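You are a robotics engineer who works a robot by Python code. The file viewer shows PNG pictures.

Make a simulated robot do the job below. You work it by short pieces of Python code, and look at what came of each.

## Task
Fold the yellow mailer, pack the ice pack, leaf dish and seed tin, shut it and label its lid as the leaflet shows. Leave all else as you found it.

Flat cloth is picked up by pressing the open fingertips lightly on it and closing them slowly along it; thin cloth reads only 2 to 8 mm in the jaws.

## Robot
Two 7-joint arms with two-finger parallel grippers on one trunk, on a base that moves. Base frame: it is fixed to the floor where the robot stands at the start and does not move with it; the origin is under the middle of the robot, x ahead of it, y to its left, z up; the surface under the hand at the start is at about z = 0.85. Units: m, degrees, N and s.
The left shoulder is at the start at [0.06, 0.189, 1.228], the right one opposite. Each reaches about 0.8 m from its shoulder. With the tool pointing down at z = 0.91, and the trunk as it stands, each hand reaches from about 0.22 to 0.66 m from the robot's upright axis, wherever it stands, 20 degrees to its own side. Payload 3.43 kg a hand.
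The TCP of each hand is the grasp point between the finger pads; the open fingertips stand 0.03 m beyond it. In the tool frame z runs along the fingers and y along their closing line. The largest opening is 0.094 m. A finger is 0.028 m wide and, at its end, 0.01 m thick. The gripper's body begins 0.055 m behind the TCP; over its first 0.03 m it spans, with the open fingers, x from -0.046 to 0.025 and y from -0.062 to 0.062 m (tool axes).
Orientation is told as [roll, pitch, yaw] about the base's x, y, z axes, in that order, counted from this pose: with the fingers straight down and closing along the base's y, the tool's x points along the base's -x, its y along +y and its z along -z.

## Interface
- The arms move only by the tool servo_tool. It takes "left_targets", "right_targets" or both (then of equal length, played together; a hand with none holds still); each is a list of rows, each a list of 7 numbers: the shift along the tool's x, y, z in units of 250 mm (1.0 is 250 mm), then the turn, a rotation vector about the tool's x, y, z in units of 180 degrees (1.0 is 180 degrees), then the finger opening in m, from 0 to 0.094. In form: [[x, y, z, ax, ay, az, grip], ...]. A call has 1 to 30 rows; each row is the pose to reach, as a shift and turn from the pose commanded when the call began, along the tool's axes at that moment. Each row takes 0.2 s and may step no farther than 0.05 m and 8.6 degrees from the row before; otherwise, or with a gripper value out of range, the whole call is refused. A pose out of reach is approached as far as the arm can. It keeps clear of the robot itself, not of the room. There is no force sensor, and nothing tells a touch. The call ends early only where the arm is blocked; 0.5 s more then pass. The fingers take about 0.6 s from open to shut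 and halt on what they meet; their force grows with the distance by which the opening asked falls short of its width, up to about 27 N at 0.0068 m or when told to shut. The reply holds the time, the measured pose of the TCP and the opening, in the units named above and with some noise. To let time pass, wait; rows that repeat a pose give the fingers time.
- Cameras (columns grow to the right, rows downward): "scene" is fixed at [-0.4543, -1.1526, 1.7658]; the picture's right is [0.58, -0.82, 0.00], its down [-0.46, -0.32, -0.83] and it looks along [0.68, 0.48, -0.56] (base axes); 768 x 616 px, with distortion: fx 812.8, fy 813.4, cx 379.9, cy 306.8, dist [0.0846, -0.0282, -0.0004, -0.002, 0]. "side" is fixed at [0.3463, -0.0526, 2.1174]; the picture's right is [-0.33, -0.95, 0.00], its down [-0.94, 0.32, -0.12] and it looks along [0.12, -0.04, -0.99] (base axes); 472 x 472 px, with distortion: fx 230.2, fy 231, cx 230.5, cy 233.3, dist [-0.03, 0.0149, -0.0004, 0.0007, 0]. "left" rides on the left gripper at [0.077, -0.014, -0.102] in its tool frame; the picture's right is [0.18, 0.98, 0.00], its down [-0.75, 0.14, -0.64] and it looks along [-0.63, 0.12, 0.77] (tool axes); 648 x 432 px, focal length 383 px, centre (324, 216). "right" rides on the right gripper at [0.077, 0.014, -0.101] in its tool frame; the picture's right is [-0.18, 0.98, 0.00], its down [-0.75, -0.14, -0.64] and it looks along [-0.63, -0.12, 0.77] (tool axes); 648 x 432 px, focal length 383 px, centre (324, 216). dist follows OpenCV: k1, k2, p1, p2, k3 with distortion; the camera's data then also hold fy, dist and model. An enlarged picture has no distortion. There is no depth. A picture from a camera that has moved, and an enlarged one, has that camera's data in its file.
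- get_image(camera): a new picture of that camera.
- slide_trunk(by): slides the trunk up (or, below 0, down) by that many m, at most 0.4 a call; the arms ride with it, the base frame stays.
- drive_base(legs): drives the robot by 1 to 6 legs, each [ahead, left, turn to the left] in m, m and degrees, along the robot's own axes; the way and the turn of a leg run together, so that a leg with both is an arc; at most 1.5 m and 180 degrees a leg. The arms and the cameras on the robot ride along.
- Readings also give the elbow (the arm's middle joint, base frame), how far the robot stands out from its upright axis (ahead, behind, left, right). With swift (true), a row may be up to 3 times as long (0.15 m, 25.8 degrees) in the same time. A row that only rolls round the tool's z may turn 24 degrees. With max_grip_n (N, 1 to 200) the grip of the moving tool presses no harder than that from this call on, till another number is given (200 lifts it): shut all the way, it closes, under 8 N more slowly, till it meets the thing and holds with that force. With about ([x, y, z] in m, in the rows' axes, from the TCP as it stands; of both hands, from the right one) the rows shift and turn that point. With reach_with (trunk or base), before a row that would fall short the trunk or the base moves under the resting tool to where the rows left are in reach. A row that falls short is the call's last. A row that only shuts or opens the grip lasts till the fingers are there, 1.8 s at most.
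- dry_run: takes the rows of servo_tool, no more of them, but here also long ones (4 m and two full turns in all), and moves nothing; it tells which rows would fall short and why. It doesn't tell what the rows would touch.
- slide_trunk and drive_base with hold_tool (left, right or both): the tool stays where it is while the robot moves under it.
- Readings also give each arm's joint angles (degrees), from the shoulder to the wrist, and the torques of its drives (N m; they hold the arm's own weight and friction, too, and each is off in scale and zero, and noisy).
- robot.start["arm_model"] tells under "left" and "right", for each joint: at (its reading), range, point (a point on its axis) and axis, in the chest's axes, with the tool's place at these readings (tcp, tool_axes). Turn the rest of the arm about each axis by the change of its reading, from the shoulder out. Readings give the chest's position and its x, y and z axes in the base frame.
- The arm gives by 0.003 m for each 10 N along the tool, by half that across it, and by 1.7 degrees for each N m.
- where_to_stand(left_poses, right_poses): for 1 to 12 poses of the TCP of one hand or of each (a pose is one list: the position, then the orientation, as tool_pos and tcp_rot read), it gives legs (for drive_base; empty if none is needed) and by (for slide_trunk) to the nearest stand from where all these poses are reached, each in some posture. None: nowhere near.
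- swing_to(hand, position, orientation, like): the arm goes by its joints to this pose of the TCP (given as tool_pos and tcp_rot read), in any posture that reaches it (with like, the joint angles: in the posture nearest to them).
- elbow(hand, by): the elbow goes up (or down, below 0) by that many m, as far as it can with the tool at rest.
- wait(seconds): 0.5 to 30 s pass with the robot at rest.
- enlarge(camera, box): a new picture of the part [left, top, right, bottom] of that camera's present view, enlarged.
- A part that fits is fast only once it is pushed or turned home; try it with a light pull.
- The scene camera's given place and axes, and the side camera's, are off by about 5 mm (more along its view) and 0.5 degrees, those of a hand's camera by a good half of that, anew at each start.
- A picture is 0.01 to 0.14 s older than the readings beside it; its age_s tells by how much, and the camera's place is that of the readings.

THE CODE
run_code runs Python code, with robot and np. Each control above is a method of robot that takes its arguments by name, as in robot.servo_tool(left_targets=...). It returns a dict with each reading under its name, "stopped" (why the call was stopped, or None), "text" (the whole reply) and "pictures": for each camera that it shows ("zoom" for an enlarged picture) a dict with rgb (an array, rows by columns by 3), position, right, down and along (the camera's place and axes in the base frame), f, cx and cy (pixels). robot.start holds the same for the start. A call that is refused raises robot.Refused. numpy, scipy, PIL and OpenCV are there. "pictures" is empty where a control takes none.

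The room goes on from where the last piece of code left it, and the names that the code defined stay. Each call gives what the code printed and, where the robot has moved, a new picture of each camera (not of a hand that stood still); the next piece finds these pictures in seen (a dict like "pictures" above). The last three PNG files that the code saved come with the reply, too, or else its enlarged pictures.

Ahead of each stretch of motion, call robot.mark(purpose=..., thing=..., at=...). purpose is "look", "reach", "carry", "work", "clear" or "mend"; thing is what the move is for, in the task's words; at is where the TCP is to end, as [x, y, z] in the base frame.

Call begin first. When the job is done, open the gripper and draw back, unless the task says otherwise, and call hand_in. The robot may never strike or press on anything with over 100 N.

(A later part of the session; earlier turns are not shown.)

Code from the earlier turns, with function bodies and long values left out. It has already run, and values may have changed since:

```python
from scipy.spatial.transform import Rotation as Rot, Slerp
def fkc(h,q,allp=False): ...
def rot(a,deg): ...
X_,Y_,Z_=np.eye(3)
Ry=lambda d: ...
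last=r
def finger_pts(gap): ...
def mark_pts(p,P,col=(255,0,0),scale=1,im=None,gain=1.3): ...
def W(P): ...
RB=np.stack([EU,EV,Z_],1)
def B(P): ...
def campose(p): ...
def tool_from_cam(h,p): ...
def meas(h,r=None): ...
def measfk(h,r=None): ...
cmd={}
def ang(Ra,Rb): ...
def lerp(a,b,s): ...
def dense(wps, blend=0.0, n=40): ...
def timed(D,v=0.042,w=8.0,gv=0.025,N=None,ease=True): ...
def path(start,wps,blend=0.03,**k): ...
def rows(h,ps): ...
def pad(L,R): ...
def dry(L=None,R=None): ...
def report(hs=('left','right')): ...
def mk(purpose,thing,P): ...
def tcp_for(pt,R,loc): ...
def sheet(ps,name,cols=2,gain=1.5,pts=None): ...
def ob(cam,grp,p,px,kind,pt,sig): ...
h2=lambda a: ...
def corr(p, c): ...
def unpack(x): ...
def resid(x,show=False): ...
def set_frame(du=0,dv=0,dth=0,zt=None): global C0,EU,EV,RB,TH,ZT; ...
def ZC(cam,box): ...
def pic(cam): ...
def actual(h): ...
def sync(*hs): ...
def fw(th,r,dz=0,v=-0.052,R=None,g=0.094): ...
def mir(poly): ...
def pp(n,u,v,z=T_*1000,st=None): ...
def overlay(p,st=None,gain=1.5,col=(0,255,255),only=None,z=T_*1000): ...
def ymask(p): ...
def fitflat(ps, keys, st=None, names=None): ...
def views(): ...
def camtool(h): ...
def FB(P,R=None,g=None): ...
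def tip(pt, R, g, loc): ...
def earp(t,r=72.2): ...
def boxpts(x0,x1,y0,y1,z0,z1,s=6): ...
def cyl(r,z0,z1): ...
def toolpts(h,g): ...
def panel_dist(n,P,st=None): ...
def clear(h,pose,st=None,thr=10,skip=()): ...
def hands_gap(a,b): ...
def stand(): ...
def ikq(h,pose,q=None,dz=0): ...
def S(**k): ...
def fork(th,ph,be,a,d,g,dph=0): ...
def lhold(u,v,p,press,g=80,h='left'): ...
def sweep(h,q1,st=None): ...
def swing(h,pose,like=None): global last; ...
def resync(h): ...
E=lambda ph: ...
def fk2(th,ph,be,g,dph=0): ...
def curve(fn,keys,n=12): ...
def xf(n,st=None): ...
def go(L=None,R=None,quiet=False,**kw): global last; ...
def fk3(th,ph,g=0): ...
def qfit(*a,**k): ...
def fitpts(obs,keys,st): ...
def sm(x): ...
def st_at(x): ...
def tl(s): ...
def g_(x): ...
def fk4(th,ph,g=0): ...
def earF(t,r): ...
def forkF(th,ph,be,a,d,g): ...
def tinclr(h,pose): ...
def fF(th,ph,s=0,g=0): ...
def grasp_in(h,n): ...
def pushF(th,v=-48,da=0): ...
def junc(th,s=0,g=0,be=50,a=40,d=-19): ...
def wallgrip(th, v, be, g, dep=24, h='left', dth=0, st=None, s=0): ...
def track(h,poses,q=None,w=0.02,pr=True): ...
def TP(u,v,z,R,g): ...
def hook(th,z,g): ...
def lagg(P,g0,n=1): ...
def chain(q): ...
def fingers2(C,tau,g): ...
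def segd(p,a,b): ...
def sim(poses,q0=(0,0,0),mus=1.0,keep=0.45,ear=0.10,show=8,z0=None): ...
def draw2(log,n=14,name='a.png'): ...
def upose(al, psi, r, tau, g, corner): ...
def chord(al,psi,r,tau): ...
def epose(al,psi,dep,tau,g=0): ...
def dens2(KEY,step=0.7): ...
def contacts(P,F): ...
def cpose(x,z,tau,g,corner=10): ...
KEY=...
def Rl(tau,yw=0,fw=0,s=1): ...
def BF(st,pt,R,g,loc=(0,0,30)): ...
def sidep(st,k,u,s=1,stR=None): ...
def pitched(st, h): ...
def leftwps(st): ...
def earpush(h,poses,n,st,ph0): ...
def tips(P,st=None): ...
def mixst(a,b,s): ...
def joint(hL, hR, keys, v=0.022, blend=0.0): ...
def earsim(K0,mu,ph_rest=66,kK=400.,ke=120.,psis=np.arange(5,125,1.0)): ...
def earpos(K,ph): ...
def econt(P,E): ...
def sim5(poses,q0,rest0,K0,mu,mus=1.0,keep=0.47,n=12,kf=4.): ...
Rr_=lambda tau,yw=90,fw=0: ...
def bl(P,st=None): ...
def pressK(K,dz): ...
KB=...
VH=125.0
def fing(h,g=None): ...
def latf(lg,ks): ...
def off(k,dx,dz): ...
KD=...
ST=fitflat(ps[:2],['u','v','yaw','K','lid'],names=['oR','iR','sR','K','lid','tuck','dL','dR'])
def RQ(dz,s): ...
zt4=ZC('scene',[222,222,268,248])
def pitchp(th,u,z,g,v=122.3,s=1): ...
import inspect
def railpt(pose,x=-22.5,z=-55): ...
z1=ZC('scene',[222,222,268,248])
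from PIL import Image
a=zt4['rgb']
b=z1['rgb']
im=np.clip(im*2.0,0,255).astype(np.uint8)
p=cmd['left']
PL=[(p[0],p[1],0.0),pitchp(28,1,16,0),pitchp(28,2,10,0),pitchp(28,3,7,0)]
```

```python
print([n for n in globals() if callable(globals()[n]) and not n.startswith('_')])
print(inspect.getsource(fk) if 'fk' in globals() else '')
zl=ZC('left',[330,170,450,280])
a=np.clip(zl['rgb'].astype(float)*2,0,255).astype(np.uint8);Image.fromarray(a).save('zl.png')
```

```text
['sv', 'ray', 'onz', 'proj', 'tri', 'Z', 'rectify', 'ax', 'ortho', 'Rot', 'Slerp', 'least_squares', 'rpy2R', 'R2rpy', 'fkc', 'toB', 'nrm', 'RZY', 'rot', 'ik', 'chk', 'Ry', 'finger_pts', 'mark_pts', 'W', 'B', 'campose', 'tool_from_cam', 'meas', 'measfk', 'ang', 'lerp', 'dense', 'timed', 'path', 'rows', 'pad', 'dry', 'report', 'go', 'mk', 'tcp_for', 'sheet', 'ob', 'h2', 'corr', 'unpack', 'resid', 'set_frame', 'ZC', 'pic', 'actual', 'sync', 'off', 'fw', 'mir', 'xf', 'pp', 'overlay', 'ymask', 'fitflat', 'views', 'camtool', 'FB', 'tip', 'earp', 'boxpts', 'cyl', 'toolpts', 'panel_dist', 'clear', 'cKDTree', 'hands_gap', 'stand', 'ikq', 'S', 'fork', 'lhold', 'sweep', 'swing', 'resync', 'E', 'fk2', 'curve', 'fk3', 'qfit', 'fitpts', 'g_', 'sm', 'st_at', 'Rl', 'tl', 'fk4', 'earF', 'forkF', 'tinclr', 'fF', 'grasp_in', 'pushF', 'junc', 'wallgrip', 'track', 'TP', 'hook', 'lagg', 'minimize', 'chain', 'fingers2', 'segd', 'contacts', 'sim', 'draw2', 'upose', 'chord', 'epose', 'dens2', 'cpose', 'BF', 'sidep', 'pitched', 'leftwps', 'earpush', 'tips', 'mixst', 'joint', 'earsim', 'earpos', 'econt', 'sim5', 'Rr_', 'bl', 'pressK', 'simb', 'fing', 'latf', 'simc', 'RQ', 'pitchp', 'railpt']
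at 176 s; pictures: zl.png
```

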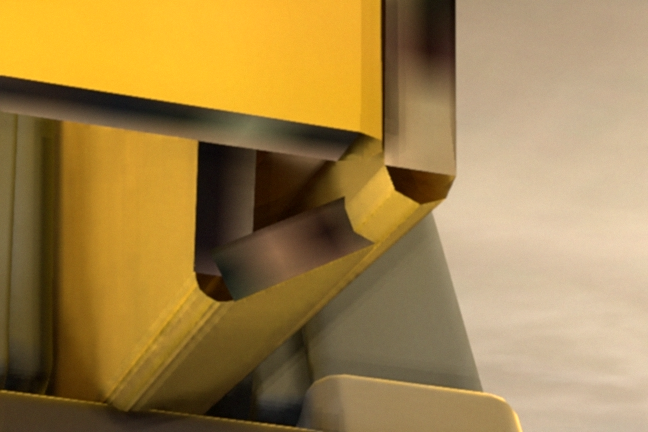

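```python
AM=robot.start['arm_model']
print(AM['left'].keys() if isinstance(AM['left'],dict) else AM['left'])
def jac(h,q):
    q=np.array(q,float);P0,R0_=fkc(h,q)[:2];J=np.zeros((6,7))
    for i in range(7):
        d=q.copy();d[i]+=0.01;P,R=fkc(h,d)[:2]
        J[:3,i]=(P-P0)/np.radians(.01);J[3:,i]=Rot.from_matrix(R@R0_.T).as_rotvec()/np.radians(.01)
    return J
def wrench(h,q,dt):
    A=RB.T@np.array(last['chest axes']).T
    J=jac(h,q);w=np.linalg.lstsq(J.T,-np.array(dt),rcond=None)[0]
    return np.round(A@w[:3],1),np.round(A@w[3:],2),np.round(J.T@w+dt,2)
print(wrench('left',last['left_joint angles'],np.array(last['left_joint torques'])-np.array([-0.01,-10.78,-8.64,-3.94,-0.27,0.26,-0.31])))
print(wrench('left',last['left_joint angles'],np.array(last['left_joint torques'])-np.array([-0.25,-10.66,-8.29,-3.26,-0.21,0.61,-0.24])))
print(last['text'])
```

```text
dict_keys(['at', 'range', 'point', 'axis', 'slides', 'tcp', 'tool_axes'])
(array([-4.3,  0.7, 27.4]), array([0.57, 0.79, 0.29]), array([ 0.  ,  0.01, -0.02,  0.02, -0.02,  0.  ,  0.03]))
(array([-6.6,  0.3, 29.4]), array([1.12, 0.74, 0.54]), array([-0.  , -0.03,  0.05, -0.05,  0.06, -0.  , -0.07]))
t: 176.1
left_tool_pos: [0.6998, 0.0481, 0.8951]
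left_tcp_rot: [-0.2, -27.8, -23.8]
left_finger_gap: 0.0131
left_joint angles: [-33.8, 17.9, 83.7, 61.2, -96.7, 20.0, 140.9]
left_joint torques: [0.08, -2.79, -2.61, -1.69, -0.24, -1.43, -0.2]
left_elbow: [0.5777, 0.1907, 1.3207]
right_tool_pos: [0.611, -0.19, 0.9537]
right_tcp_rot: [-2.6, -10.1, 66.5]
right_finger_gap: 0.0627
right_joint angles: [7.4, 57.2, -2.2, 100.4, -157.2, -27.7, 48.7]
right_joint torques: [0.82, -7.89, -3.29, 1.96, -0.8, -0.59, -0.02]
right_elbow: [0.4888, -0.1192, 1.3874]
left joints allow a turn about the tool's z of: [360.0, -40.0]
trunk travel left (down, up): [-0.812, 0.178]
robot x, y, heading: [0.3523, 0.2643, -37.3]
stands out: [0.536, 0.251, 0.28, 0.329]
chest position: [0.35, 0.2664, 1.2385]
chest axes: [[0.7965, -0.6046, 0.0016], [0.6046, 0.7965, -0.0005], [-0.001, 0.0014, 1.0]]
at 176 s; pictures: none, as the robot has not moved
```

```python
PL=[pitchp(28,5,1,0),pitchp(28,6,-2,0)]
try:
    go(L=PL)
except RuntimeError as e:
    print(last['text'])
print(wrench('left',last['left_joint angles'],np.array(last['left_joint torques'])-np.array([-0.01,-10.78,-8.64,-3.94,-0.27,0.26,-0.31])))
z2=ZC('scene',[222,222,268,248])
zl=ZC('left',[330,170,450,280])
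```

```text
t 176.9 chest [-439.9    0.4  389. ]
left cmd [-23.   39.3  24.5] err [-4.4 -2.5 15.8] rot [-0.3  1.1 -0.2] gap 0.0135 q [-33.4, 19.8, 82.3, 60.8, -95.8, 19.3, 139.6] tq [0.06, 1.06, -0.8, -1.1, -0.23, -1.62, -0.1]
(array([-9.8,  4.8, 40.6]), array([-0.67,  0.26, -0.32]), array([ 0.  ,  0.07, -0.15,  0.14, -0.18,  0.01,  0.19]))
at 177 s; pictures: scene, left, side, 630_zoom.png, 631_zoom.png
```

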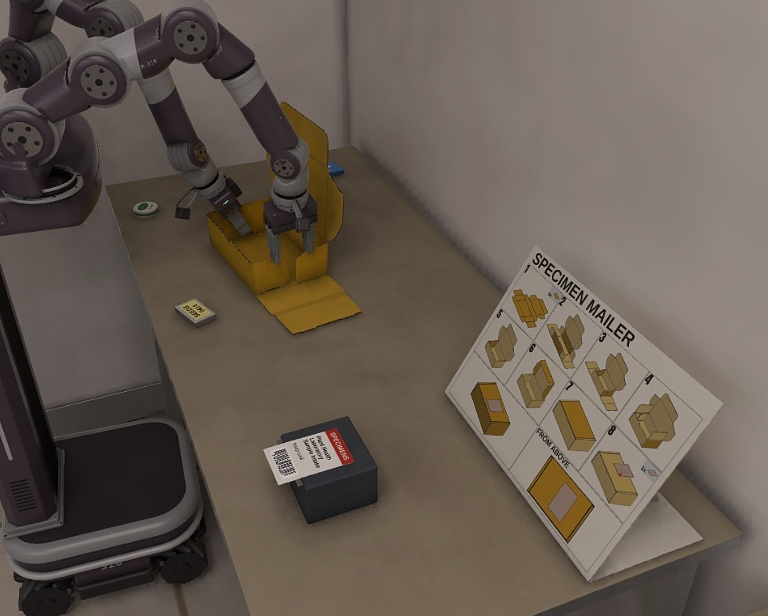

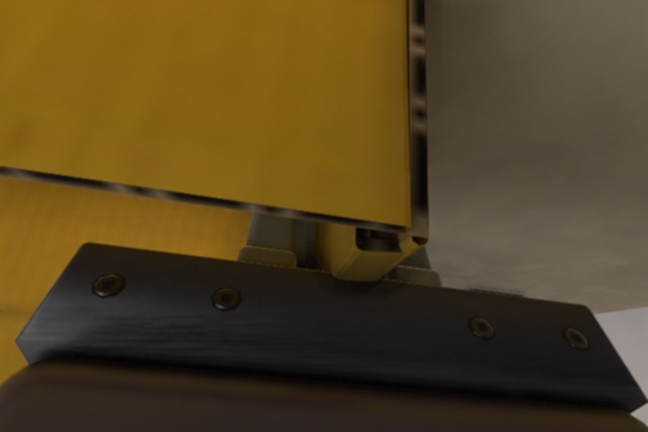

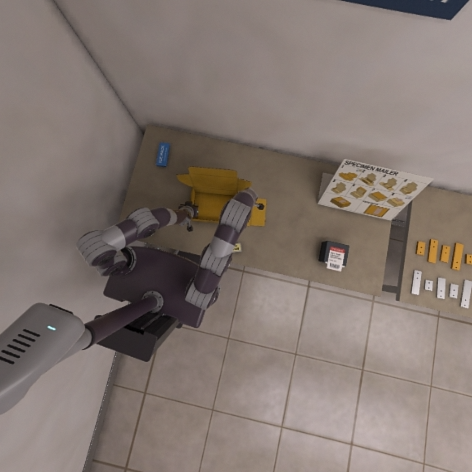

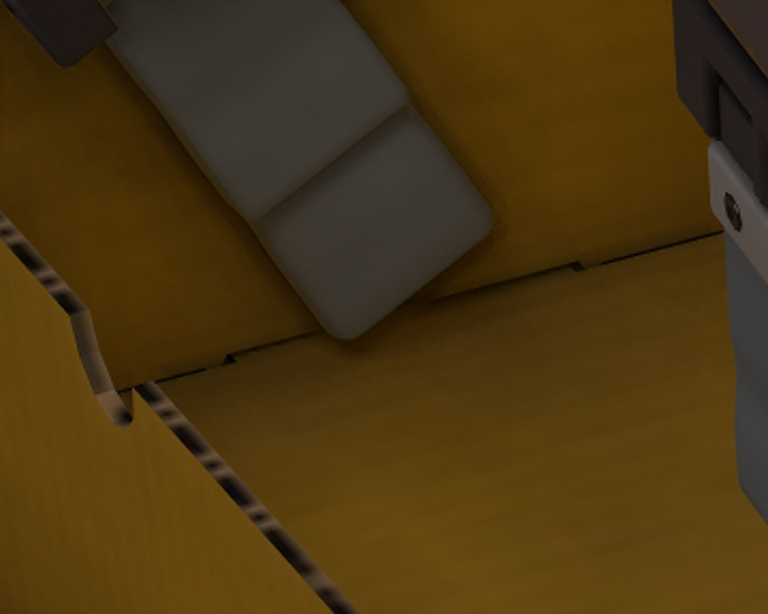

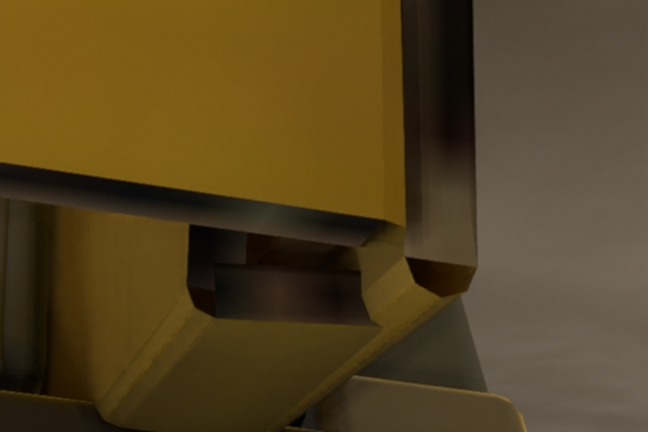

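```python
PL=[pitchp(28,1,10,0),pitchp(28,-1,18,0),pitchp(28,-1,18.5,24)]
try:
    go(L=PL)
except RuntimeError as e:
    print(last['text'])
z2=ZC('scene',[222,222,268,248])
zl=ZC('left',[330,170,450,280])
```

```text
t 178.3 chest [-436.2   -2.1  388.6]
left cmd [-29.8  37.6  45. ] err [ 1.6 -0.3  1.1] rot [-0.   0.2 -0.1] gap 0.0244 q [-34.2, 16.8, 84.4, 61.4, -96.1, 20.2, 140.5] tq [-0.18, -11.29, -8.01, -3.75, -0.35, 0.46, -0.25]
at 178 s; pictures: scene, left, side, 634_zoom.png, 635_zoom.png
```

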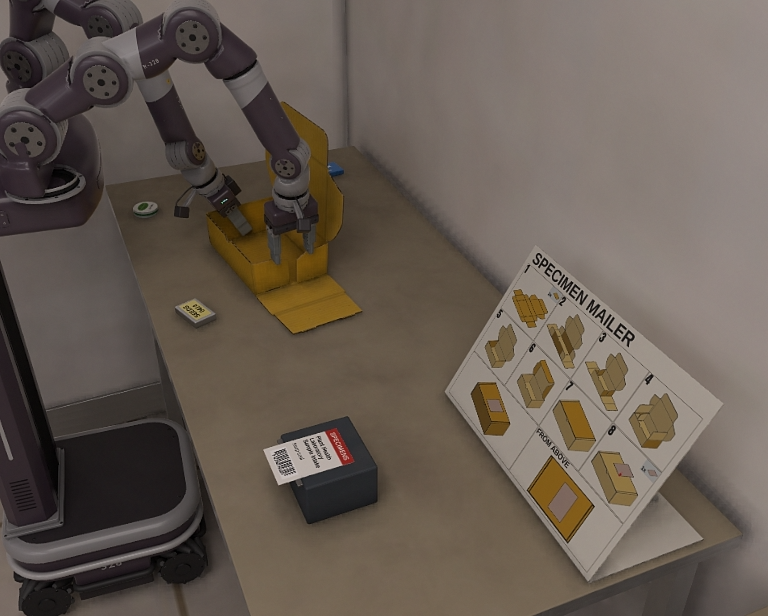

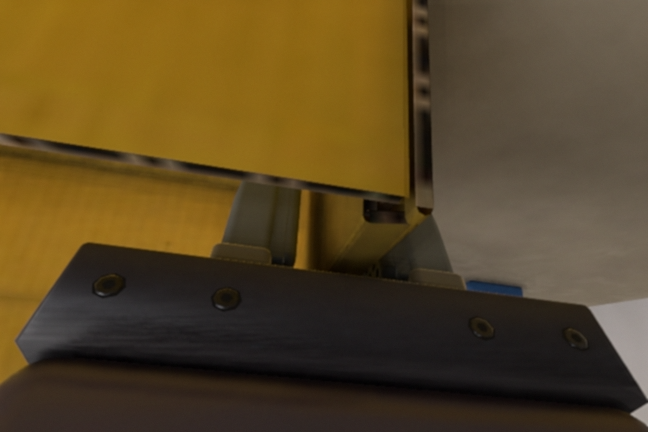

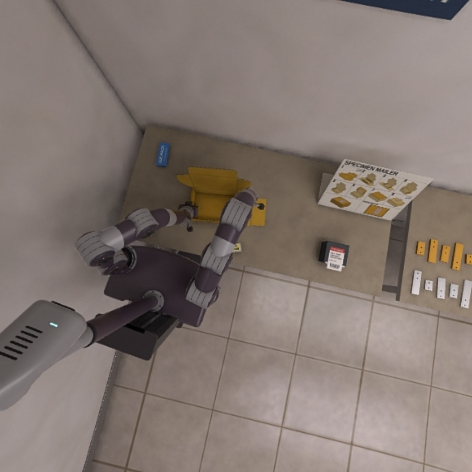

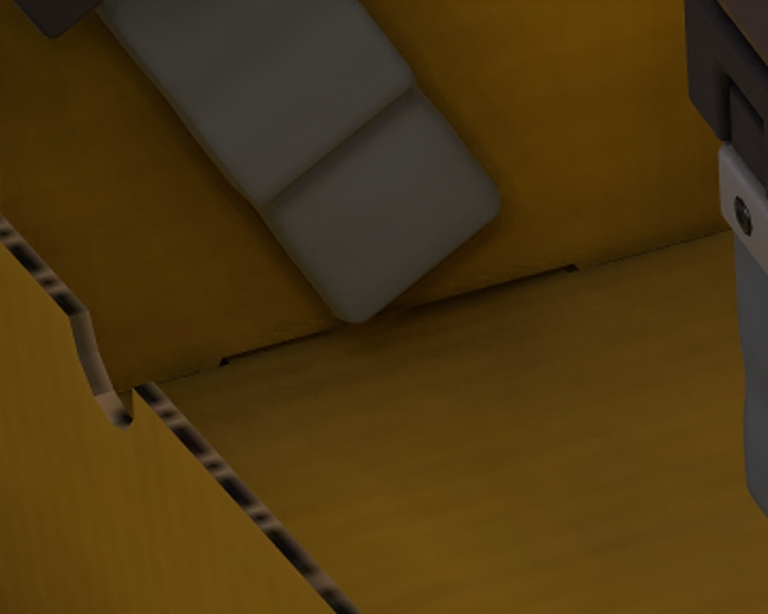

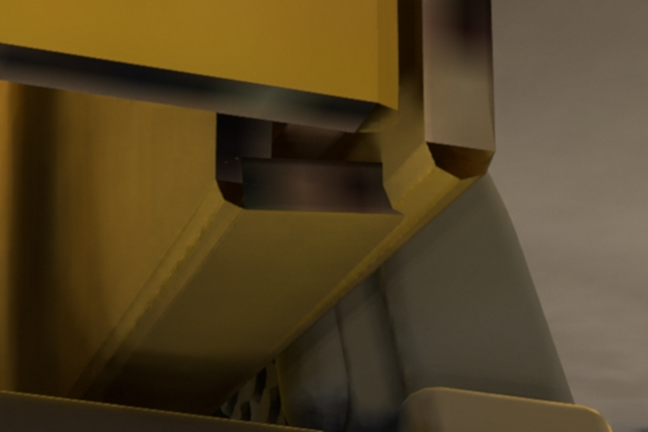

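```python
ST.update(sL=90,iL=90,oL=90)
print(AM['right']['range'])
print('KD',[(np.round(k[0],1).tolist(),k[1],round(k[2],1)) for k in KD])
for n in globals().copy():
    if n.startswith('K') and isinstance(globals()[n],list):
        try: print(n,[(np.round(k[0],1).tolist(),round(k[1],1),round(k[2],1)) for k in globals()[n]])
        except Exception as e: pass
```

```text
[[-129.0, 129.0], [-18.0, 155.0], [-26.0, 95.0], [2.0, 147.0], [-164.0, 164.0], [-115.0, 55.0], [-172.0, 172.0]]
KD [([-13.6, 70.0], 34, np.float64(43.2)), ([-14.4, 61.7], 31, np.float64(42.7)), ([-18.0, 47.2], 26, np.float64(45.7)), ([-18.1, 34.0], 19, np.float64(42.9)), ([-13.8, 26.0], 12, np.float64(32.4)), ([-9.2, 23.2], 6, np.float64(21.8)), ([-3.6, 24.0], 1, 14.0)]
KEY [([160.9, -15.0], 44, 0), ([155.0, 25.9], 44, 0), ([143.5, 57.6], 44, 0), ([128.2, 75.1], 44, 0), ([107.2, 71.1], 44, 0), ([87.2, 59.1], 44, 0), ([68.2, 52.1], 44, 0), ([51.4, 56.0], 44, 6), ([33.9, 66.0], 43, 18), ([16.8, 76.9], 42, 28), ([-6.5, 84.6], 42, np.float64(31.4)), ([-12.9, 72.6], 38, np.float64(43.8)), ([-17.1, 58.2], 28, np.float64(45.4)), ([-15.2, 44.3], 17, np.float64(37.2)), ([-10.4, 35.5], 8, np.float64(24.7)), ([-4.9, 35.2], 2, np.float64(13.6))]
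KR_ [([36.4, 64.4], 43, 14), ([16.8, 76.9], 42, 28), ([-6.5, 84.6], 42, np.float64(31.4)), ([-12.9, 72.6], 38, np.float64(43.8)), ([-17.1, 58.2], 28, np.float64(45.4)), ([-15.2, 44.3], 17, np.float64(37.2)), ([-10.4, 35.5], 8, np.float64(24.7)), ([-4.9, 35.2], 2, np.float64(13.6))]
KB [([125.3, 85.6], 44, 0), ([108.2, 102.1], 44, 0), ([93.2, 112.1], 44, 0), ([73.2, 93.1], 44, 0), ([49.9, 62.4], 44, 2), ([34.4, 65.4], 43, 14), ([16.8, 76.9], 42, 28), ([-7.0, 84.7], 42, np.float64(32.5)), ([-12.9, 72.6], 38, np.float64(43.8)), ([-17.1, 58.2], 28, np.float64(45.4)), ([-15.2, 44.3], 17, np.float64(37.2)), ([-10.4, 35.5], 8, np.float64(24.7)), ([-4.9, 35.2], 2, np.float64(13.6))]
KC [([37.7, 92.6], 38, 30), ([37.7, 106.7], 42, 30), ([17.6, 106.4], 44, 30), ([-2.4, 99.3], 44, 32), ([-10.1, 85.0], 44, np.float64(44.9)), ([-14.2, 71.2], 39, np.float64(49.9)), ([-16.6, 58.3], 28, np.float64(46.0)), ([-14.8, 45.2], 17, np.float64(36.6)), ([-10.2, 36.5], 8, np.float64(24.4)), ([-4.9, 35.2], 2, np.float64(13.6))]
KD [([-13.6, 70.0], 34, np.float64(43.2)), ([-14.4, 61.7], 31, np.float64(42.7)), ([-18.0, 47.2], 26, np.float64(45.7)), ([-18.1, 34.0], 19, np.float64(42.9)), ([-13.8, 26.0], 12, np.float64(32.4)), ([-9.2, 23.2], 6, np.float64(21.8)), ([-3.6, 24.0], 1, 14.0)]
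at 178 s; pictures: none, as the robot has not moved
```

```python
A2=lambda x,z,t,g:(np.array([x,z],float),t,g)
KRt=[epose(0,0,10,44),KEY[1],KEY[2],KB[0],KB[1],cpose(86,118,44,0),cpose(52,125,44,14),cpose(18,123,43,28),upose(82,25,41,44,30,10),cpose(-14,121,44,34),upose(86,45,41,44,36,10),chord(86,66,31,44),chord(86,84,31,40),chord(86,100,32,34)]+KD[1:5]+[A2(-10.5,26,8,28),A2(-6.5,26.5,4,22),A2(-3,27,0,17)]
for k in KRt: print(np.round(k[0],1),round(float(k[1]),1),round(float(k[2]),1))
import time;t0=time.time()
lg=simc(dens2(KRt,1.0),ks=450.,show=16)
print(time.time()-t0)
```

```text
[160.9 -15. ] 44.0 0.0
[155.   25.9] 44.0 0.0
[143.5  57.6] 44.0 0.0
[125.3  85.6] 44.0 0.0
[108.2 102.1] 44.0 0.0
[ 93.2 111.1] 44.0 0.0
[ 64.2 113.2] 44.0 14.0
[ 35.6 106.6] 43.0 28.0
[ 17.6 106.4] 44.0 30.0
[  5.4 102.2] 44.0 34.0
[-2.4 96.8] 44.0 36.0
[-9.2 84.9] 44.0 42.6
[-11.7  75.6] 40.0 44.9
[-13.   68.5] 34.0 43.8
[-14.4  61.7] 31.0 42.7
[-18.   47.2] 26.0 45.7
[-18.1  34. ] 19.0 42.9
[-13.8  26. ] 12.0 32.4
[-10.5  26. ] 8.0 28.0
[-6.5 26.5] 4.0 22.0
[-3. 27.] 0.0 17.0
0 [161. -15.] 44 0 q [38.  0.  0.] g 38 []
16 [159.   1.] 44 0 q [38.  0.  0.] g 38 []
32 [156.  16.] 44 0 q [38.  0.  0.] g 38 []
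48 [153.  31.] 44 0 q [38.  0.  0.] g 38 []
64 [148.  46.] 44 0 q [38.  0.  0.] g 38 []
80 [141.  61.] 44 0 q [38.  0.  0.] g 38 []
96 [133.  74.] 44 0 q [38.  0.  0.] g 38 []
112 [124.  87.] 44 0 q [39.  1.  1.] g 40 [((0, 1), 2, 1.0, 0.1)]
128 [112.  98.] 44 0 q [43.  2.  2.] g 48 [((0, 1), 2, 0.85, 0.2)]
144 [100. 107.] 44 0 q [48.  4.  4.] g 56 [((0, 1), 2, 0.83, 0.5)]
160 [ 87. 112.] 44 3 q [52.  6.  5.] g 63 [((0, 1), 2, 0.78, 0.7)]
176 [ 74. 112.] 44 9 q [57.  7.  7.] g 71 [((0, 1), 2, 0.72, 1.0)]
192 [ 62. 113.] 44 15 q [62.  9.  8.] g 80 [((0, 1), 2, 0.67, 1.3)]
208 [ 50. 110.] 43 21 q [67. 11. 10.] g 88 [((0, 1), 2, 0.61, 1.7)]
224 [ 37. 107.] 43 27 q [72. 14. 12.] g 98 [((0, 1), 2, 0.56, 2.2)]
240 [ 22. 106.] 44 29 q [78. 16. 12.] g 106 [((0, 1), 2, 0.56, 2.3)]
256 [  9. 103.] 44 33 q [83. 19. 14.] g 117 [((0, 1), 2, 0.55, 2.6)]
272 [-3. 96.] 44 36 q [86. 25. 20.] g 132 [((0, 1), 2, 0.55, 3.1)]
288 [-9. 85.] 44 43 q [86. 36. 29.] g 150 [((0, 0), 2, 0.41, 5.2), ((1, 0), 0, 0.9, 0.5)]
304 [-12.  71.] 36 44 q [86. 51. 41.] g 178 [((0, 0), 2, 0.41, 6.6)]
320 [-15.  57.] 30 44 q [90. 64. 50.] g 205 [((0, 0), 2, 0.41, 7.7)]
336 [-18.  44.] 24 45 q [91. 75. 56.] g 222 [((0, 0), 2, 0.55, 6.4)]
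352 [-17.  31.] 17 39 q [88. 81. 65.] g 233 [((0, 0), 2, 0.72, 5.5), ((1, 0), 0, 0.33, 0.1)]
368 [-10.  26.] 8 28 q [87. 79. 81.] g 246 [((0, 0), 2, 0.76, 7.2), ('fix', 2, 0.09, 8.4)]
383 [-3. 27.] 0 17 q [88. 79. 95.] g 262 [((0, 0), 2, 0.72, 8.3), ((1, 5), 0, 1.0, 3.3), ('fix', 2, 0.08, 6.2)]
5.725106716156006
at 178 s; pictures: none, as the robot has not moved
```

```python
def rolled(st,phi):
    # right side lifted by phi degrees about the left bottom edge
    s=dict(st);a=np.radians(phi);y=np.radians(st['yaw']);dv=126.2*(1-np.cos(a))
    s.update(u=st['u']-dv*np.sin(y),v=st['v']+dv*np.cos(y),z=126.2*np.sin(a),roll=-phi);return s
def rightkeys(st,u=-10):
    P=[sidep(rolled(st,5),A2(186,-17,44,0),u,-1),sidep(rolled(st,5),KRt[0],u,-1)]+[sidep(st,k,u,-1) for k in KRt[1:]]
    P+=[BF(st,(0,-122.3,20),Rl(0,0,14,-1),14),BF(st,(3,-122.3,5),Rl(0,0,27,-1),14)]
    return P
qpos=[10,50,20,100,60,40,-60];qneg=[7,57,0,99,-120,-50,120]
for c in [(0,0,0),(0,50,0),(14,78,-13.6),(-30,20,0)]:
    st=S(u=c[0],v=c[1],yaw=c[2]);P=rightkeys(st)
    for q0 in (qpos,qneg):
        o=track('right',P,q0,pr=False)
        print(c,'err',[round(e) for q,e in o])
        for i in (0,5,10,15,19,21,22,23): print('     ',i,np.round(o[i][0]).astype(int))
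```

```text
(0, 0, 0) err [17, 10, 9, 8, 7, 5, 3, 0, 0, 0, 0, 0, 0, 0, 0, 0, 0, 0, 0, 0, 0, 0, 0, 0]
      0 [ 37  81 -12  91  42  54 -71]
      5 [ 29  66 -12 107  48  54 -70]
      10 [ 16  63 -10 115  63  49 -74]
      15 [  6  63  -9 116  69  33 -72]
      19 [ -7  65 -10 117  44  11 -37]
      21 [-10  65 -11 116   0  10  11]
      22 [-12  64  -8 124  12 -14   0]
      23 [-14  67  -3 127  10 -39   5]
(0, 0, 0) err [0, 0, 0, 0, 0, 0, 0, 0, 0, 0, 0, 0, 0, 0, 0, 0, 0, 0, 0, 0, 0, 10, 0, 0]
      0 [  38   79   -2   78 -141  -62  112]
      5 [  29   60    1   98 -133  -56  112]
      10 [  16   56    5  107 -117  -49  107]
      15 [   6   55    6  108 -112  -34  109]
      19 [  -7   60   -1  112 -137  -12  144]
      21 [  -9   65  -12  118 -162   -8  171]
      22 [ -12   41   36   98 -159    8  171]
      23 [ -14   18   83   68 -158   17  171]
(0, 50, 0) err [3, 0, 0, 0, 0, 0, 0, 0, 0, 0, 0, 0, 0, 0, 0, 0, 0, 0, 0, 0, 0, 0, 0, 0]
      0 [ 32  80 -12  94  46  54 -72]
      5 [ 23  65 -11 111  54  52 -71]
      10 [  8  62  -9 117  72  46 -75]
      15 [ -1  63  -9 117  76  32 -72]
      19 [-14  66 -11 115  41  12 -26]
      21 [-18  66 -12 113   0  13  18]
      22 [-20  65  -9 122  25 -12  -5]
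      23 [-23  68  -4 125  18 -35   6]
(0, 50, 0) err [0, 0, 0, 0, 0, 0, 0, 0, 0, 0, 0, 0, 0, 0, 0, 0, 0, 0, 0, 0, 3, 16, 0, 0]
      0 [  33   75    1   86 -135  -56  109]
      5 [  23   58    3  103 -126  -52  109]
      10 [   8   54    6  108 -109  -47  106]
      15 [  -1   55    6  108 -105  -32  109]
      19 [ -14   62   -3  111 -140  -12  155]
      21 [ -16   66  -12  117 -155   -8  171]
      22 [ -20   53   13  109 -151   10  171]
      23 [ -23   28   68   76 -148   20  171]
(14, 78, -13.6) err [0, 0, 0, 0, 0, 0, 0, 0, 0, 0, 0, 0, 0, 0, 0, 0, 0, 0, 0, 0, 0, 0, 0, 0]
      0 [ 35  55  29  95  68  44 -89]
      5 [ 22  39  29 109  79  45 -85]
      10 [  3  38  31 107  96  43 -84]
      15 [ -8  41  29 103 101  29 -78]
      19 [-20  61  -2 112  53   8 -19]
      21 [-23  63  -6 111   0  12  37]
      22 [-28  65  -9 120  55 -11 -13]
      23 [-33  68  -4 121  41 -31   8]
(14, 78, -13.6) err [0, 0, 0, 0, 0, 0, 0, 0, 0, 0, 0, 0, 0, 0, 0, 0, 0, 0, 0, 0, 8, 20, 0, 0]
      0 [  35   63   14  105 -110  -43   88]
      5 [ 22  47  15 118 -99 -44  91]
      10 [  3  46  16 116 -81 -44  92]
      15 [ -8  49  14 112 -75 -30  97]
      19 [ -20   63   -7  115 -126   -8  160]
      21 [ -22   65  -12  119 -136   -4  171]
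      22 [ -28   66  -11  121 -125   11  167]
      23 [ -33   38   51   86 -125   24  171]
(-30, 20, 0) err [3, 0, 0, 0, 0, 0, 0, 0, 0, 0, 0, 0, 0, 0, 0, 0, 0, 0, 0, 0, 0, 0, 0, 0]
      0 [ 38  80 -12  96  42  54 -75]
      5 [ 29  64 -11 114  51  51 -75]
      10 [ 14  60  -8 122  70  46 -82]
      15 [  4  61  -7 123  81  31 -83]
      19 [-11  63  -9 122  72   8 -61]
      21 [-15  64 -11 122   0   5  15]
      22 [-17  64  -8 129  13 -19   4]
      23 [-20  68  -3 132  13 -43   8]
(-30, 20, 0) err [0, 0, 0, 0, 0, 0, 0, 0, 0, 0, 0, 0, 0, 0, 0, 0, 0, 0, 0, 0, 0, 6, 0, 0]
      0 [  38   74    1   88 -139  -56  106]
      5 [  29   56    4  106 -129  -52  106]
      10 [  14   52    8  113 -111  -46  100]
      15 [   4   52   10  113 -101  -32   99]
      19 [ -11   58    1  117 -111   -8  122]
      21 [ -14   64  -12  124 -157   -4  171]
      22 [ -17   32   49   94 -154    9  171]
      23 [ -20   13   88   70 -152   19  171]
at 178 s; pictures: none, as the robot has not moved
```

```python
def side2(st,k,u,fw,s=-1):
    C,tau,g=k;Rf,t=xf('floor',st)
    R=xf('floor',dict(st,pitch=0,roll=0))[0]@rot(X_,-s*tau)@rot(Y_,-fw)@Ry(0)
    C=C+np.array([np.sin(np.radians(tau)),np.cos(np.radians(tau))])*13.5*np.sin(np.radians(fw))
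    P=Rf@np.array([u,s*(VH+C[0]),C[1]+1.25])/1000+t
    return (P-R[:,2]*0.03,R,g/1000)
KRt2=KRt[:-4]+[A2(-13.8,25,12,32.4),A2(-10.5,22,8,28),A2(-6.5,20,4,22),A2(-3,18,0,17)]
def rightkeys(st,u=3,f0=15,f1=27):
    fws=np.interp(np.arange(len(KRt2)),[0,5,13],[f0,f0,f1])
    P=[side2(rolled(st,5),A2(186,-17,44,0),u,f0),side2(rolled(st,5),KRt2[0],u,f0)]+[side2(st,k,u,f) for k,f in zip(KRt2[1:],fws[1:])]
    P+=[BF(st,(u+6,-122.3,-2),Rl(0,0,f1,-1),14)]
    return P
for c in [(5,0,0),(10,-30,0)]:
  for f0 in (10,27):
    st=S(u=c[0],v=c[1],yaw=c[2]);P=rightkeys(st,f0=f0)
    o=track('right',P,qneg,pr=False)
    print(c,f0,'err',[round(e) for q,e in o])
    for i in (0,5,10,15,17,19,21,22): print('     ',i,np.round(o[i][0]).astype(int))
print(tips(P,st))
```

```text
(5, 0, 0) 10 err [0, 0, 0, 0, 0, 0, 0, 0, 0, 0, 0, 0, 0, 0, 0, 0, 0, 0, 0, 0, 0, 0, 0]
      0 [  39   76    0   83 -130  -56  103]
      5 [  31   58    3  102 -120  -52  100]
      10 [ 18  49  14 114 -84 -47  76]
      15 [  6  46  24 116 -46 -44  46]
      17 [ -3  46  27 114 -25 -39  32]
      19 [ -9  47  27 112  -5 -34  16]
      21 [-14  48  26 112  12 -33   2]
      22 [-13  53  26 107  11 -33   3]
(5, 0, 0) 27 err [0, 0, 0, 0, 0, 0, 0, 0, 0, 0, 0, 0, 0, 0, 0, 0, 0, 0, 0, 0, 0, 0, 0]
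      0 [  44   70    9   92 -105  -52   76]
      5 [ 35  51  13 111 -92 -50  71]
      10 [ 18  47  20 117 -69 -51  61]
      15 [  6  46  24 116 -46 -44  46]
      17 [ -3  46  27 114 -25 -39  32]
      19 [ -9  47  27 112  -5 -34  16]
      21 [-14  48  26 112  12 -33   2]
      22 [-13  53  26 107  11 -33   3]
(10, -30, 0) 10 err [0, 0, 0, 0, 0, 0, 0, 0, 0, 0, 0, 0, 0, 0, 0, 0, 0, 0, 0, 0, 0, 0, 0]
      0 [  42   80   -2   77 -134  -60  106]
      5 [  34   60    1   98 -125  -54  104]
      10 [ 22  51  11 112 -91 -47  80]
      15 [ 12  47  23 115 -53 -43  47]
      17 [  3  46  27 113 -31 -37  32]
      19 [ -3  46  28 111 -10 -34  15]
      21 [ -8  47  28 111   7 -32   1]
      22 [ -7  52  28 106   6 -33   1]
(10, -30, 0) 27 err [0, 0, 0, 0, 0, 0, 0, 0, 0, 0, 0, 0, 0, 0, 0, 0, 0, 0, 0, 0, 0, 0, 0]
      0 [  47   73    6   88 -111  -54   82]
      5 [ 38  54  10 108 -99 -51  76]
      10 [ 23  49  17 116 -76 -50  64]
      15 [ 12  47  22 115 -53 -43  47]
      17 [  3  47  26 113 -31 -38  31]
      19 [ -3  47  27 112 -10 -34  15]
      21 [ -8  47  27 112   7 -33   1]
      22 [ -7  53  27 107   6 -33   2]
[(3, -315, 27, 0), (3, -289, 27, 0), (3, -284, 32, 0), (3, -273, 63, 0), (3, -255, 91, 0), (3, -237, 108, 0), (3, -222, 117, 0), (3, -193, 119, 14), (3, -165, 112, 28), (3, -147, 112, 30), (3, -135, 108, 34), (3, -127, 102, 36), (3, -120, 91, 43), (3, -117, 82, 45), (3, -115, 75, 44), (3, -114, 68, 43), (3, -110, 54, 46), (3, -109, 41, 43), (3, -112, 32, 32), (3, -115, 29, 28), (3, -119, 27, 22), (3, -122, 25, 17), (9, -122, -2, 14)]
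at 178 s; pictures: none, as the robot has not moved
```

```python
ST0=dict(ST);STN=S(u=5,v=0,yaw=0)
lg_=lambda st,g=0:BF(st,(-1,121.8,18.5),Rl(0,0,28,1),g)
def lerpst(s):
    st=mixst(ST0,STN,s);st=rolled(st,5*min(1,2.5*s));st['z']+=2.5*np.sin(np.pi*min(1,s))**0.5 if 0<s<1 else 0;return st
r0=cmd['right'];pre=side2(rolled(STN,5),A2(190,-15,44,0),3,15)
r1=(r0[0]+[0,-0.004,0.030],r0[1],0.060)
mid=lerp(r1,pre,0.55);mid=(np.array([0.012,-0.325,0.135]),mid[1],0.02)
PR=path('right',[r1,mid,(pre[0]+[0,-0.012,0.035],lerp(r1,pre,.9)[1],0),pre],blend=0.03,v=0.035,w=8)
n=len(PR);print(n)
ss=np.clip((np.arange(n)-2)/(n-5),0,1);ss=ss*ss*(3-2*ss)
sts=[lerpst(s) for s in ss];PL=[lg_(st) for st in sts]
for st,l,r in zip(sts,PL,PR): print(np.round(l[0]*1000),tips([r],st),clear('right',r,st,thr=10),clear('left',l,st,thr=8,skip=('oL','iL','sL','eFL','eKL')))
dry(PL,PR);track('left',PL[::4]);track('right',PR[::3]);
```

```text
16
[-30.  37.  45.] [(1, -131, 88, 61)] [] []
[-30.  37.  45.] [(-7, -143, 98, 55)] [] []
[-30.  37.  45.] [(-15, -155, 100, 50)] [] []
[-29.  39.  46.] [(-21, -169, 100, 45)] [] []
[-28.  46.  46.] [(-26, -187, 96, 40)] [] []
[-27.  55.  47.] [(-29, -209, 90, 35)] [] []
[-24.  66.  47.] [(-30, -234, 81, 30)] [] []
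[-22.  78.  48.] [(-28, -257, 71, 25)] [] []
[-19.  90.  48.] [(-24, -277, 66, 20)] [] []
[-16. 101.  47.] [(-17, -294, 59, 16)] [] []
[-14. 111.  47.] [(-10, -308, 50, 12)] [] []
[-12. 119.  47.] [(-4, -319, 40, 8)] [] []
[-11. 124.  46.] [(0, -326, 29, 4)] [] []
[-10. 126.  45.] [(2, -328, 17, 1)] [] []
[-10. 126.  45.] [(2, -322, -2, 0)] [] []
[-10. 126.  45.] [(3, -317, -11, 0)] [] []
dry 16 rows: left hand would fall short: row 11, 12, 13, 14, 15, 16 (row 11: joint 3, 7 at its end (1 is at the shoulder); short by 0.01 m and 2.0 degrees; another posture of the arm reaches the last pose; with reach_with the robot looks for a place from which the rows are in reach)
[-34  17  85  61 -97  20 141] 0.0
[ -32   14   89   59 -101   19  142] 0.0
[ -19    8   94   62 -146   14  171] 1.1
[ -12    9   94   61 -158   11  171] 11.0
[   8   55   -3  101 -158  -29   50] 0.0
[  17   57   -4   99 -153  -40   58] 0.0
[  27   60   -5   95 -148  -49   69] 0.0
[  34   64   -5   92 -143  -55   80] 0.0
[  39   70   -4   89 -134  -56   90] 0.0
[  41   76   -1   88 -123  -54   96] 0.0
at 178 s; pictures: scene, side
```

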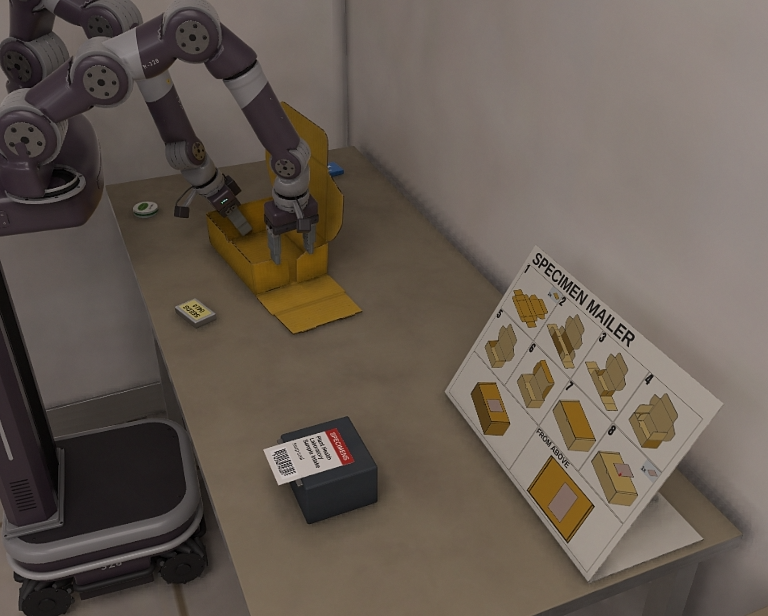

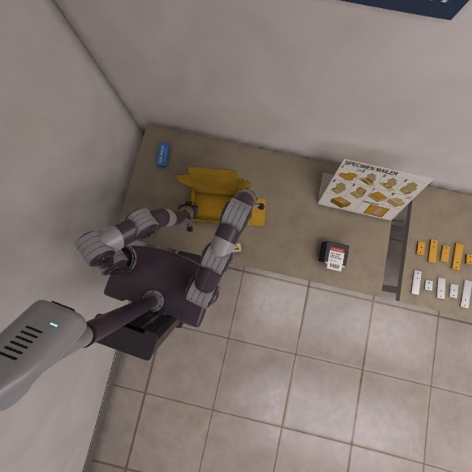

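```python
lg_=lambda st,g=0:BF(st,(0,121.8,14),Rl(0,0,-2,1),g)
PA=path('left',[lg_(ST0,23)],w=7.5)
PA=PA[:-1]+[(PA[-1][0],PA[-1][1],0.0)]*2
m=11;ss=np.linspace(0,1,m+1)[1:];ss=ss*ss*(3-2*ss)
sts=[ST0]*len(PA)+[lerpst(s) for s in ss];PL=PA+[lg_(st) for st in sts[len(PA):]]
PR=path('right',[r1,mid,(pre[0]+[0,-0.012,0.035],lerp(r1,pre,.9)[1],0),pre],blend=0.03,v=0.035,w=8,N=len(PL)+1)
PL+=[PL[-1]];sts+=[sts[-1]]
for st,l,r in zip(sts,PL,PR): print(tips([l],st),tips([r],st),clear('right',r,st,thr=10),clear('left',l,st,thr=8,skip=('oL','iL','sL','eFL','eKL')))
dry(PL,PR);track('left',PL[::2]);
```

```text
[(-1, 122, 17, 24)] [(1, -130, 86, 62)] ['f+/eFR 9'] []
[(0, 122, 16, 24)] [(-6, -141, 97, 56)] [] []
[(0, 122, 15, 23)] [(-12, -152, 100, 51)] [] []
[(0, 122, 14, 23)] [(-19, -162, 101, 47)] [] []
[(0, 122, 14, 0)] [(-25, -172, 103, 42)] [] []
[(0, 122, 14, 0)] [(-32, -182, 104, 38)] [] []
[(0, 122, 14, 0)] [(-37, -195, 103, 33)] [] []
[(0, 122, 14, 0)] [(-40, -212, 99, 29)] [] []
[(0, 122, 14, 0)] [(-41, -232, 90, 25)] [] []
[(0, 122, 14, 0)] [(-39, -252, 77, 21)] [] []
[(0, 122, 14, 0)] [(-34, -270, 62, 17)] [] []
[(0, 122, 14, 0)] [(-28, -286, 54, 13)] [] []
[(0, 122, 14, 0)] [(-20, -300, 46, 10)] [] []
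[(0, 122, 14, 0)] [(-12, -312, 36, 6)] [] []
[(0, 122, 14, 0)] [(-5, -321, 26, 3)] [] []
[(0, 122, 14, 0)] [(0, -326, 14, 1)] [] []
[(0, 122, 14, 0)] [(2, -321, -3, 0)] [] []
[(0, 122, 14, 0)] [(3, -317, -11, 0)] [] []
dry 18 rows: every row is in reach
[-32  21  77  66 -92  16 135] 0.0
[-25  51  21  99 -61   6  99] 0.1
[-21  53  19  91   4  18  31] 0.1
[-21  53  19  91   5  18  30] 0.0
[-18  52  21  92  11  16  18] 0.0
[-13  49  25  91  20  16   2] 0.0
[-10  50  25  90  18  17  -4] 0.0
[-7 50 25 89 17 18 -8] 0.0
[ -6  50  25  88  17  19 -10] 0.0
at 178 s; pictures: scene, side
```

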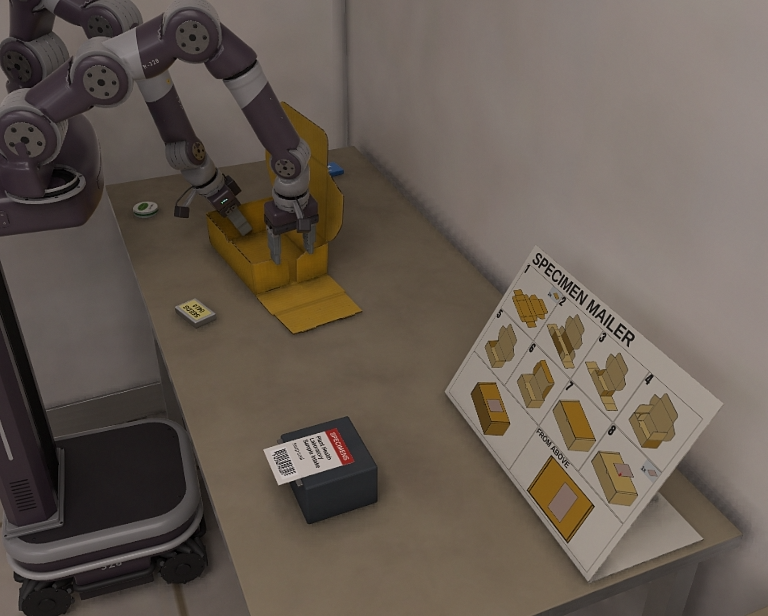

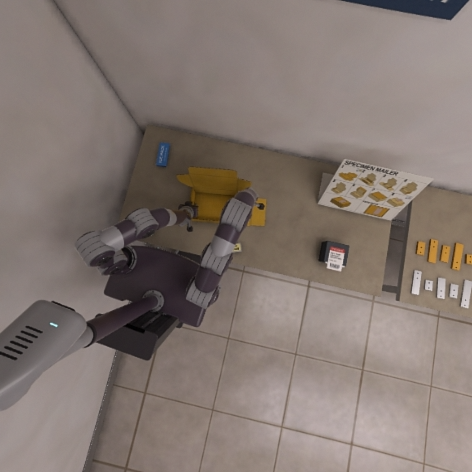

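```python
mk('reach','yellow mailer: finished left wall',PL[5][0])
PR1=path('right',[r1,lerp(r1,mid,0.25)],blend=0.02,v=0.035,N=6)
go(PL[:6],PR1,max_grip_n=200)
assert 0.010<last['left_finger_gap']<0.0150
PL2=PL[6:]
PR2=path('right',[mid,(pre[0]+[0,-0.012,0.035],lerp(r1,pre,.9)[1],0),pre],blend=0.03,v=0.035,w=8,N=len(PL2))
PL2=PL2+[PL2[-1]]*(len(PR2)-len(PL2));st2=(sts[6:]+[sts[-1]]*5)
for st,r in zip(st2,PR2):
    c=clear('right',r,st,thr=8);assert not c,c
mk('carry','yellow mailer',PL2[-1][0])
go(PL2,PR2)
ST.update(rolled(STN,5))
za=ZC('scene',[170,90,380,345]);zb=ZC('side',[130,130,275,275])
```

```text
t 180.9 chest [-436.1   -1.4  390.3]
left cmd [-14.   40.9  44. ] err [ 2.2 -0.8  3.5] rot [ 0.3 -1.1  0.1] gap 0.013 q [-21.9, 51.6, 21.2, 90.7, 1.5, 17.2, 34.0] tq [-0.29, -12.92, -6.4, -2.73, -0.04, 0.17, -0.34]
right cmd [  37.2 -239.1  129.2] err [-0.  -0.4 -1. ] rot [ 0.1  0.2 -0.2] gap 0.0501 q [14.2, 56.6, -5.9, 101.6, -154.6, -36.5, 54.9] tq [0.51, -15.73, -8.5, -2.29, -0.09, -0.2, 0.01]
t 184.7 chest [-435.2   -2.   388.8]
left cmd [  6.  125.7  44.2] err [ 3.6 -0.2  2.5] rot [-0.  -0.8 -0.2] gap 0.013 q [-6.6, 49.1, 26.0, 88.4, 17.0, 17.8, -10.2] tq [0.36, -13.15, -6.53, -2.17, -0.03, 0.25, -0.12]
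right cmd [   0.2 -336.8   48.3] err [-1.1  1.1  1.6] rot [-0.2  0.2 -0.3] gap 0.0 q [41.5, 74.5, -0.7, 89.4, -122.8, -53.3, 94.6] tq [0.08, -16.12, -7.85, -1.66, 0.02, -0.74, 0.03]
at 185 s; pictures: scene, right, left, side, 643_zoom.png, 644_zoom.png
```

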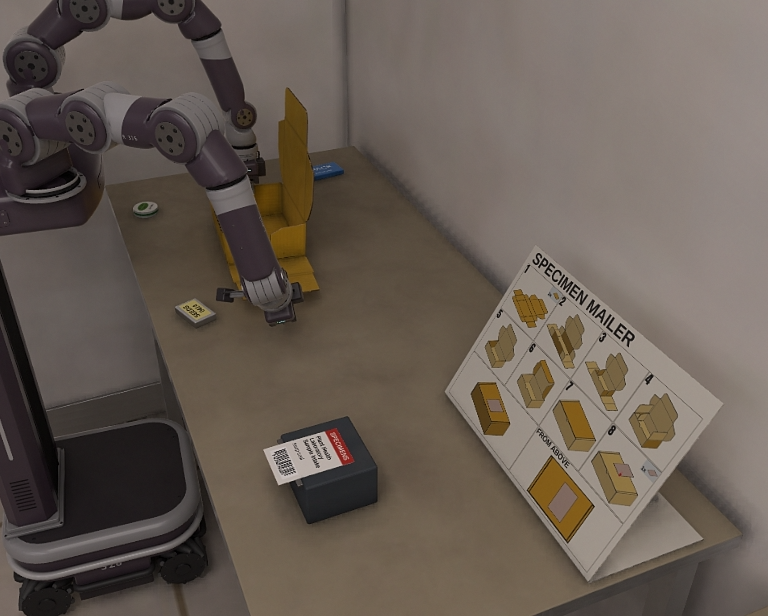

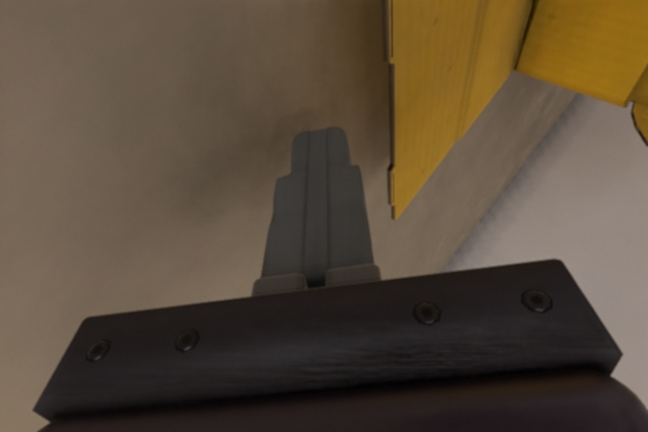

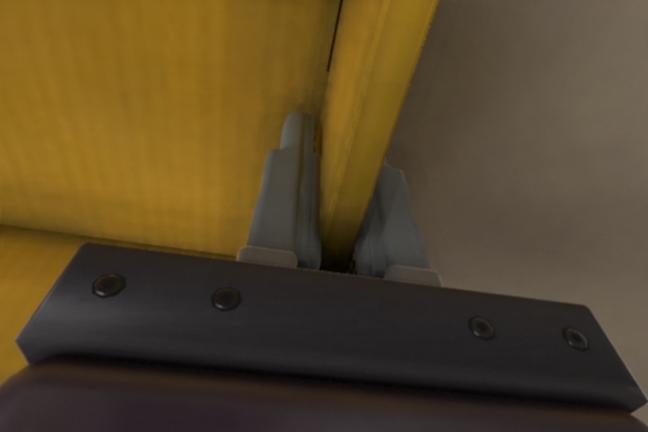

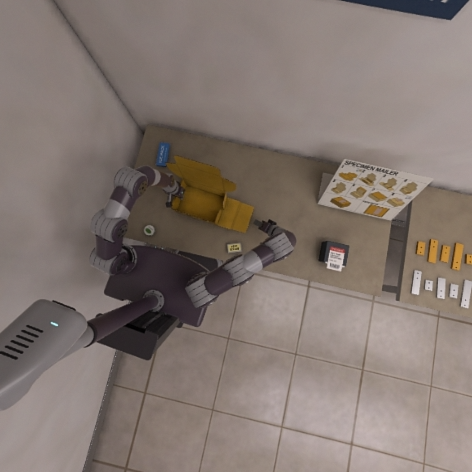

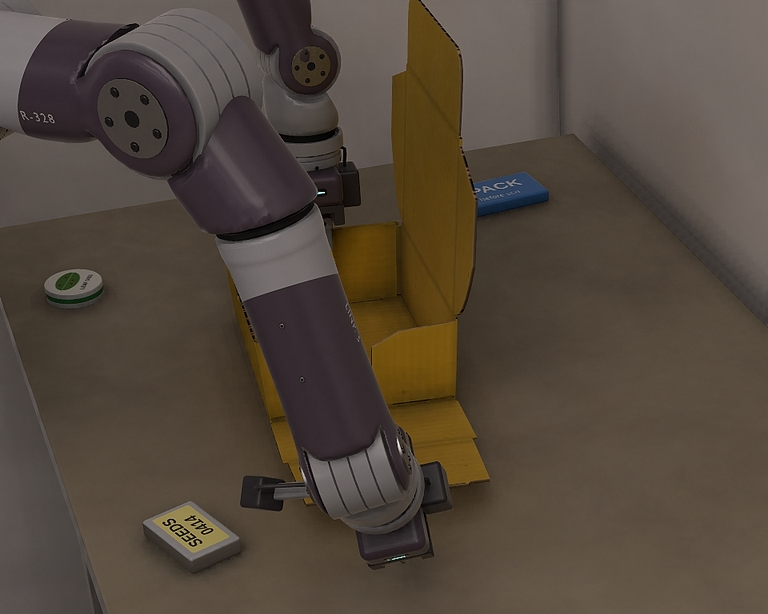

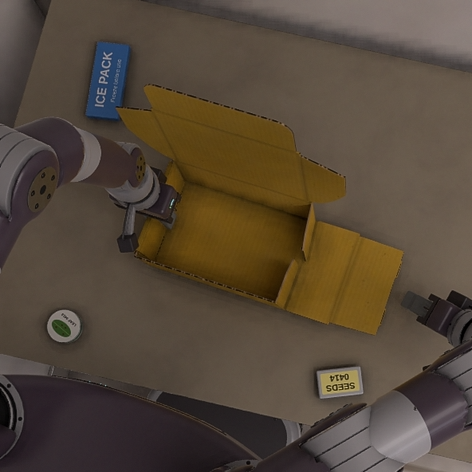

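```python
pr=pic('right')
overlay(pr,ST) if False else None
```

```text
at 185 s; pictures: none, as the robot has not moved
```

```python
ST.update(F=89,K=89,eKR=80,eFR=84)
pr=pic('right')
st=fitflat([za,zb,pr],['u','v','yaw','z','roll','pitch','lid'],ST,names=['oR','iR','sR','K','F','lid','tuck','dL','dR'])
def osheet(ps,st,name,cols=2,gain=1.6,only=None):
    ims=[overlay(p,st,gain,only=only) for p in ps]
    w=max(i.width for i in ims);h=max(i.height for i in ims);S_=Image.new('RGB',(w*cols,h*int(np.ceil(len(ims)/cols))))
    for i,im in enumerate(ims):S_.paste(im,((i%cols)*w,(i//cols)*h))
    S_.save(name)
osheet([za,zb,pr],st,'o.png')
print('edge',np.round(pp('iR',0,-283.3,st=st)*1000,1),np.round(pp('iR',0,-283.3,st=ST)*1000,1),'hinge',np.round(pp('floor',0,-123.5,st=st)*1000,1),np.round(pp('floor',0,123.5,st=st)*1000,1))
```

```text
fit {'u': 8.1, 'v': -0.8, 'yaw': -0.6, 'z': 14.0, 'roll': -4.6, 'pitch': 2.7, 'lid': -2.6} inliers 463 of 1083
edge [   5.4 -283.    39.2] [   5.  -281.5   38.2] hinge [   7.  -123.7   26.4] [  9.5 122.4   6.5]
at 185 s; pictures: o.png
```

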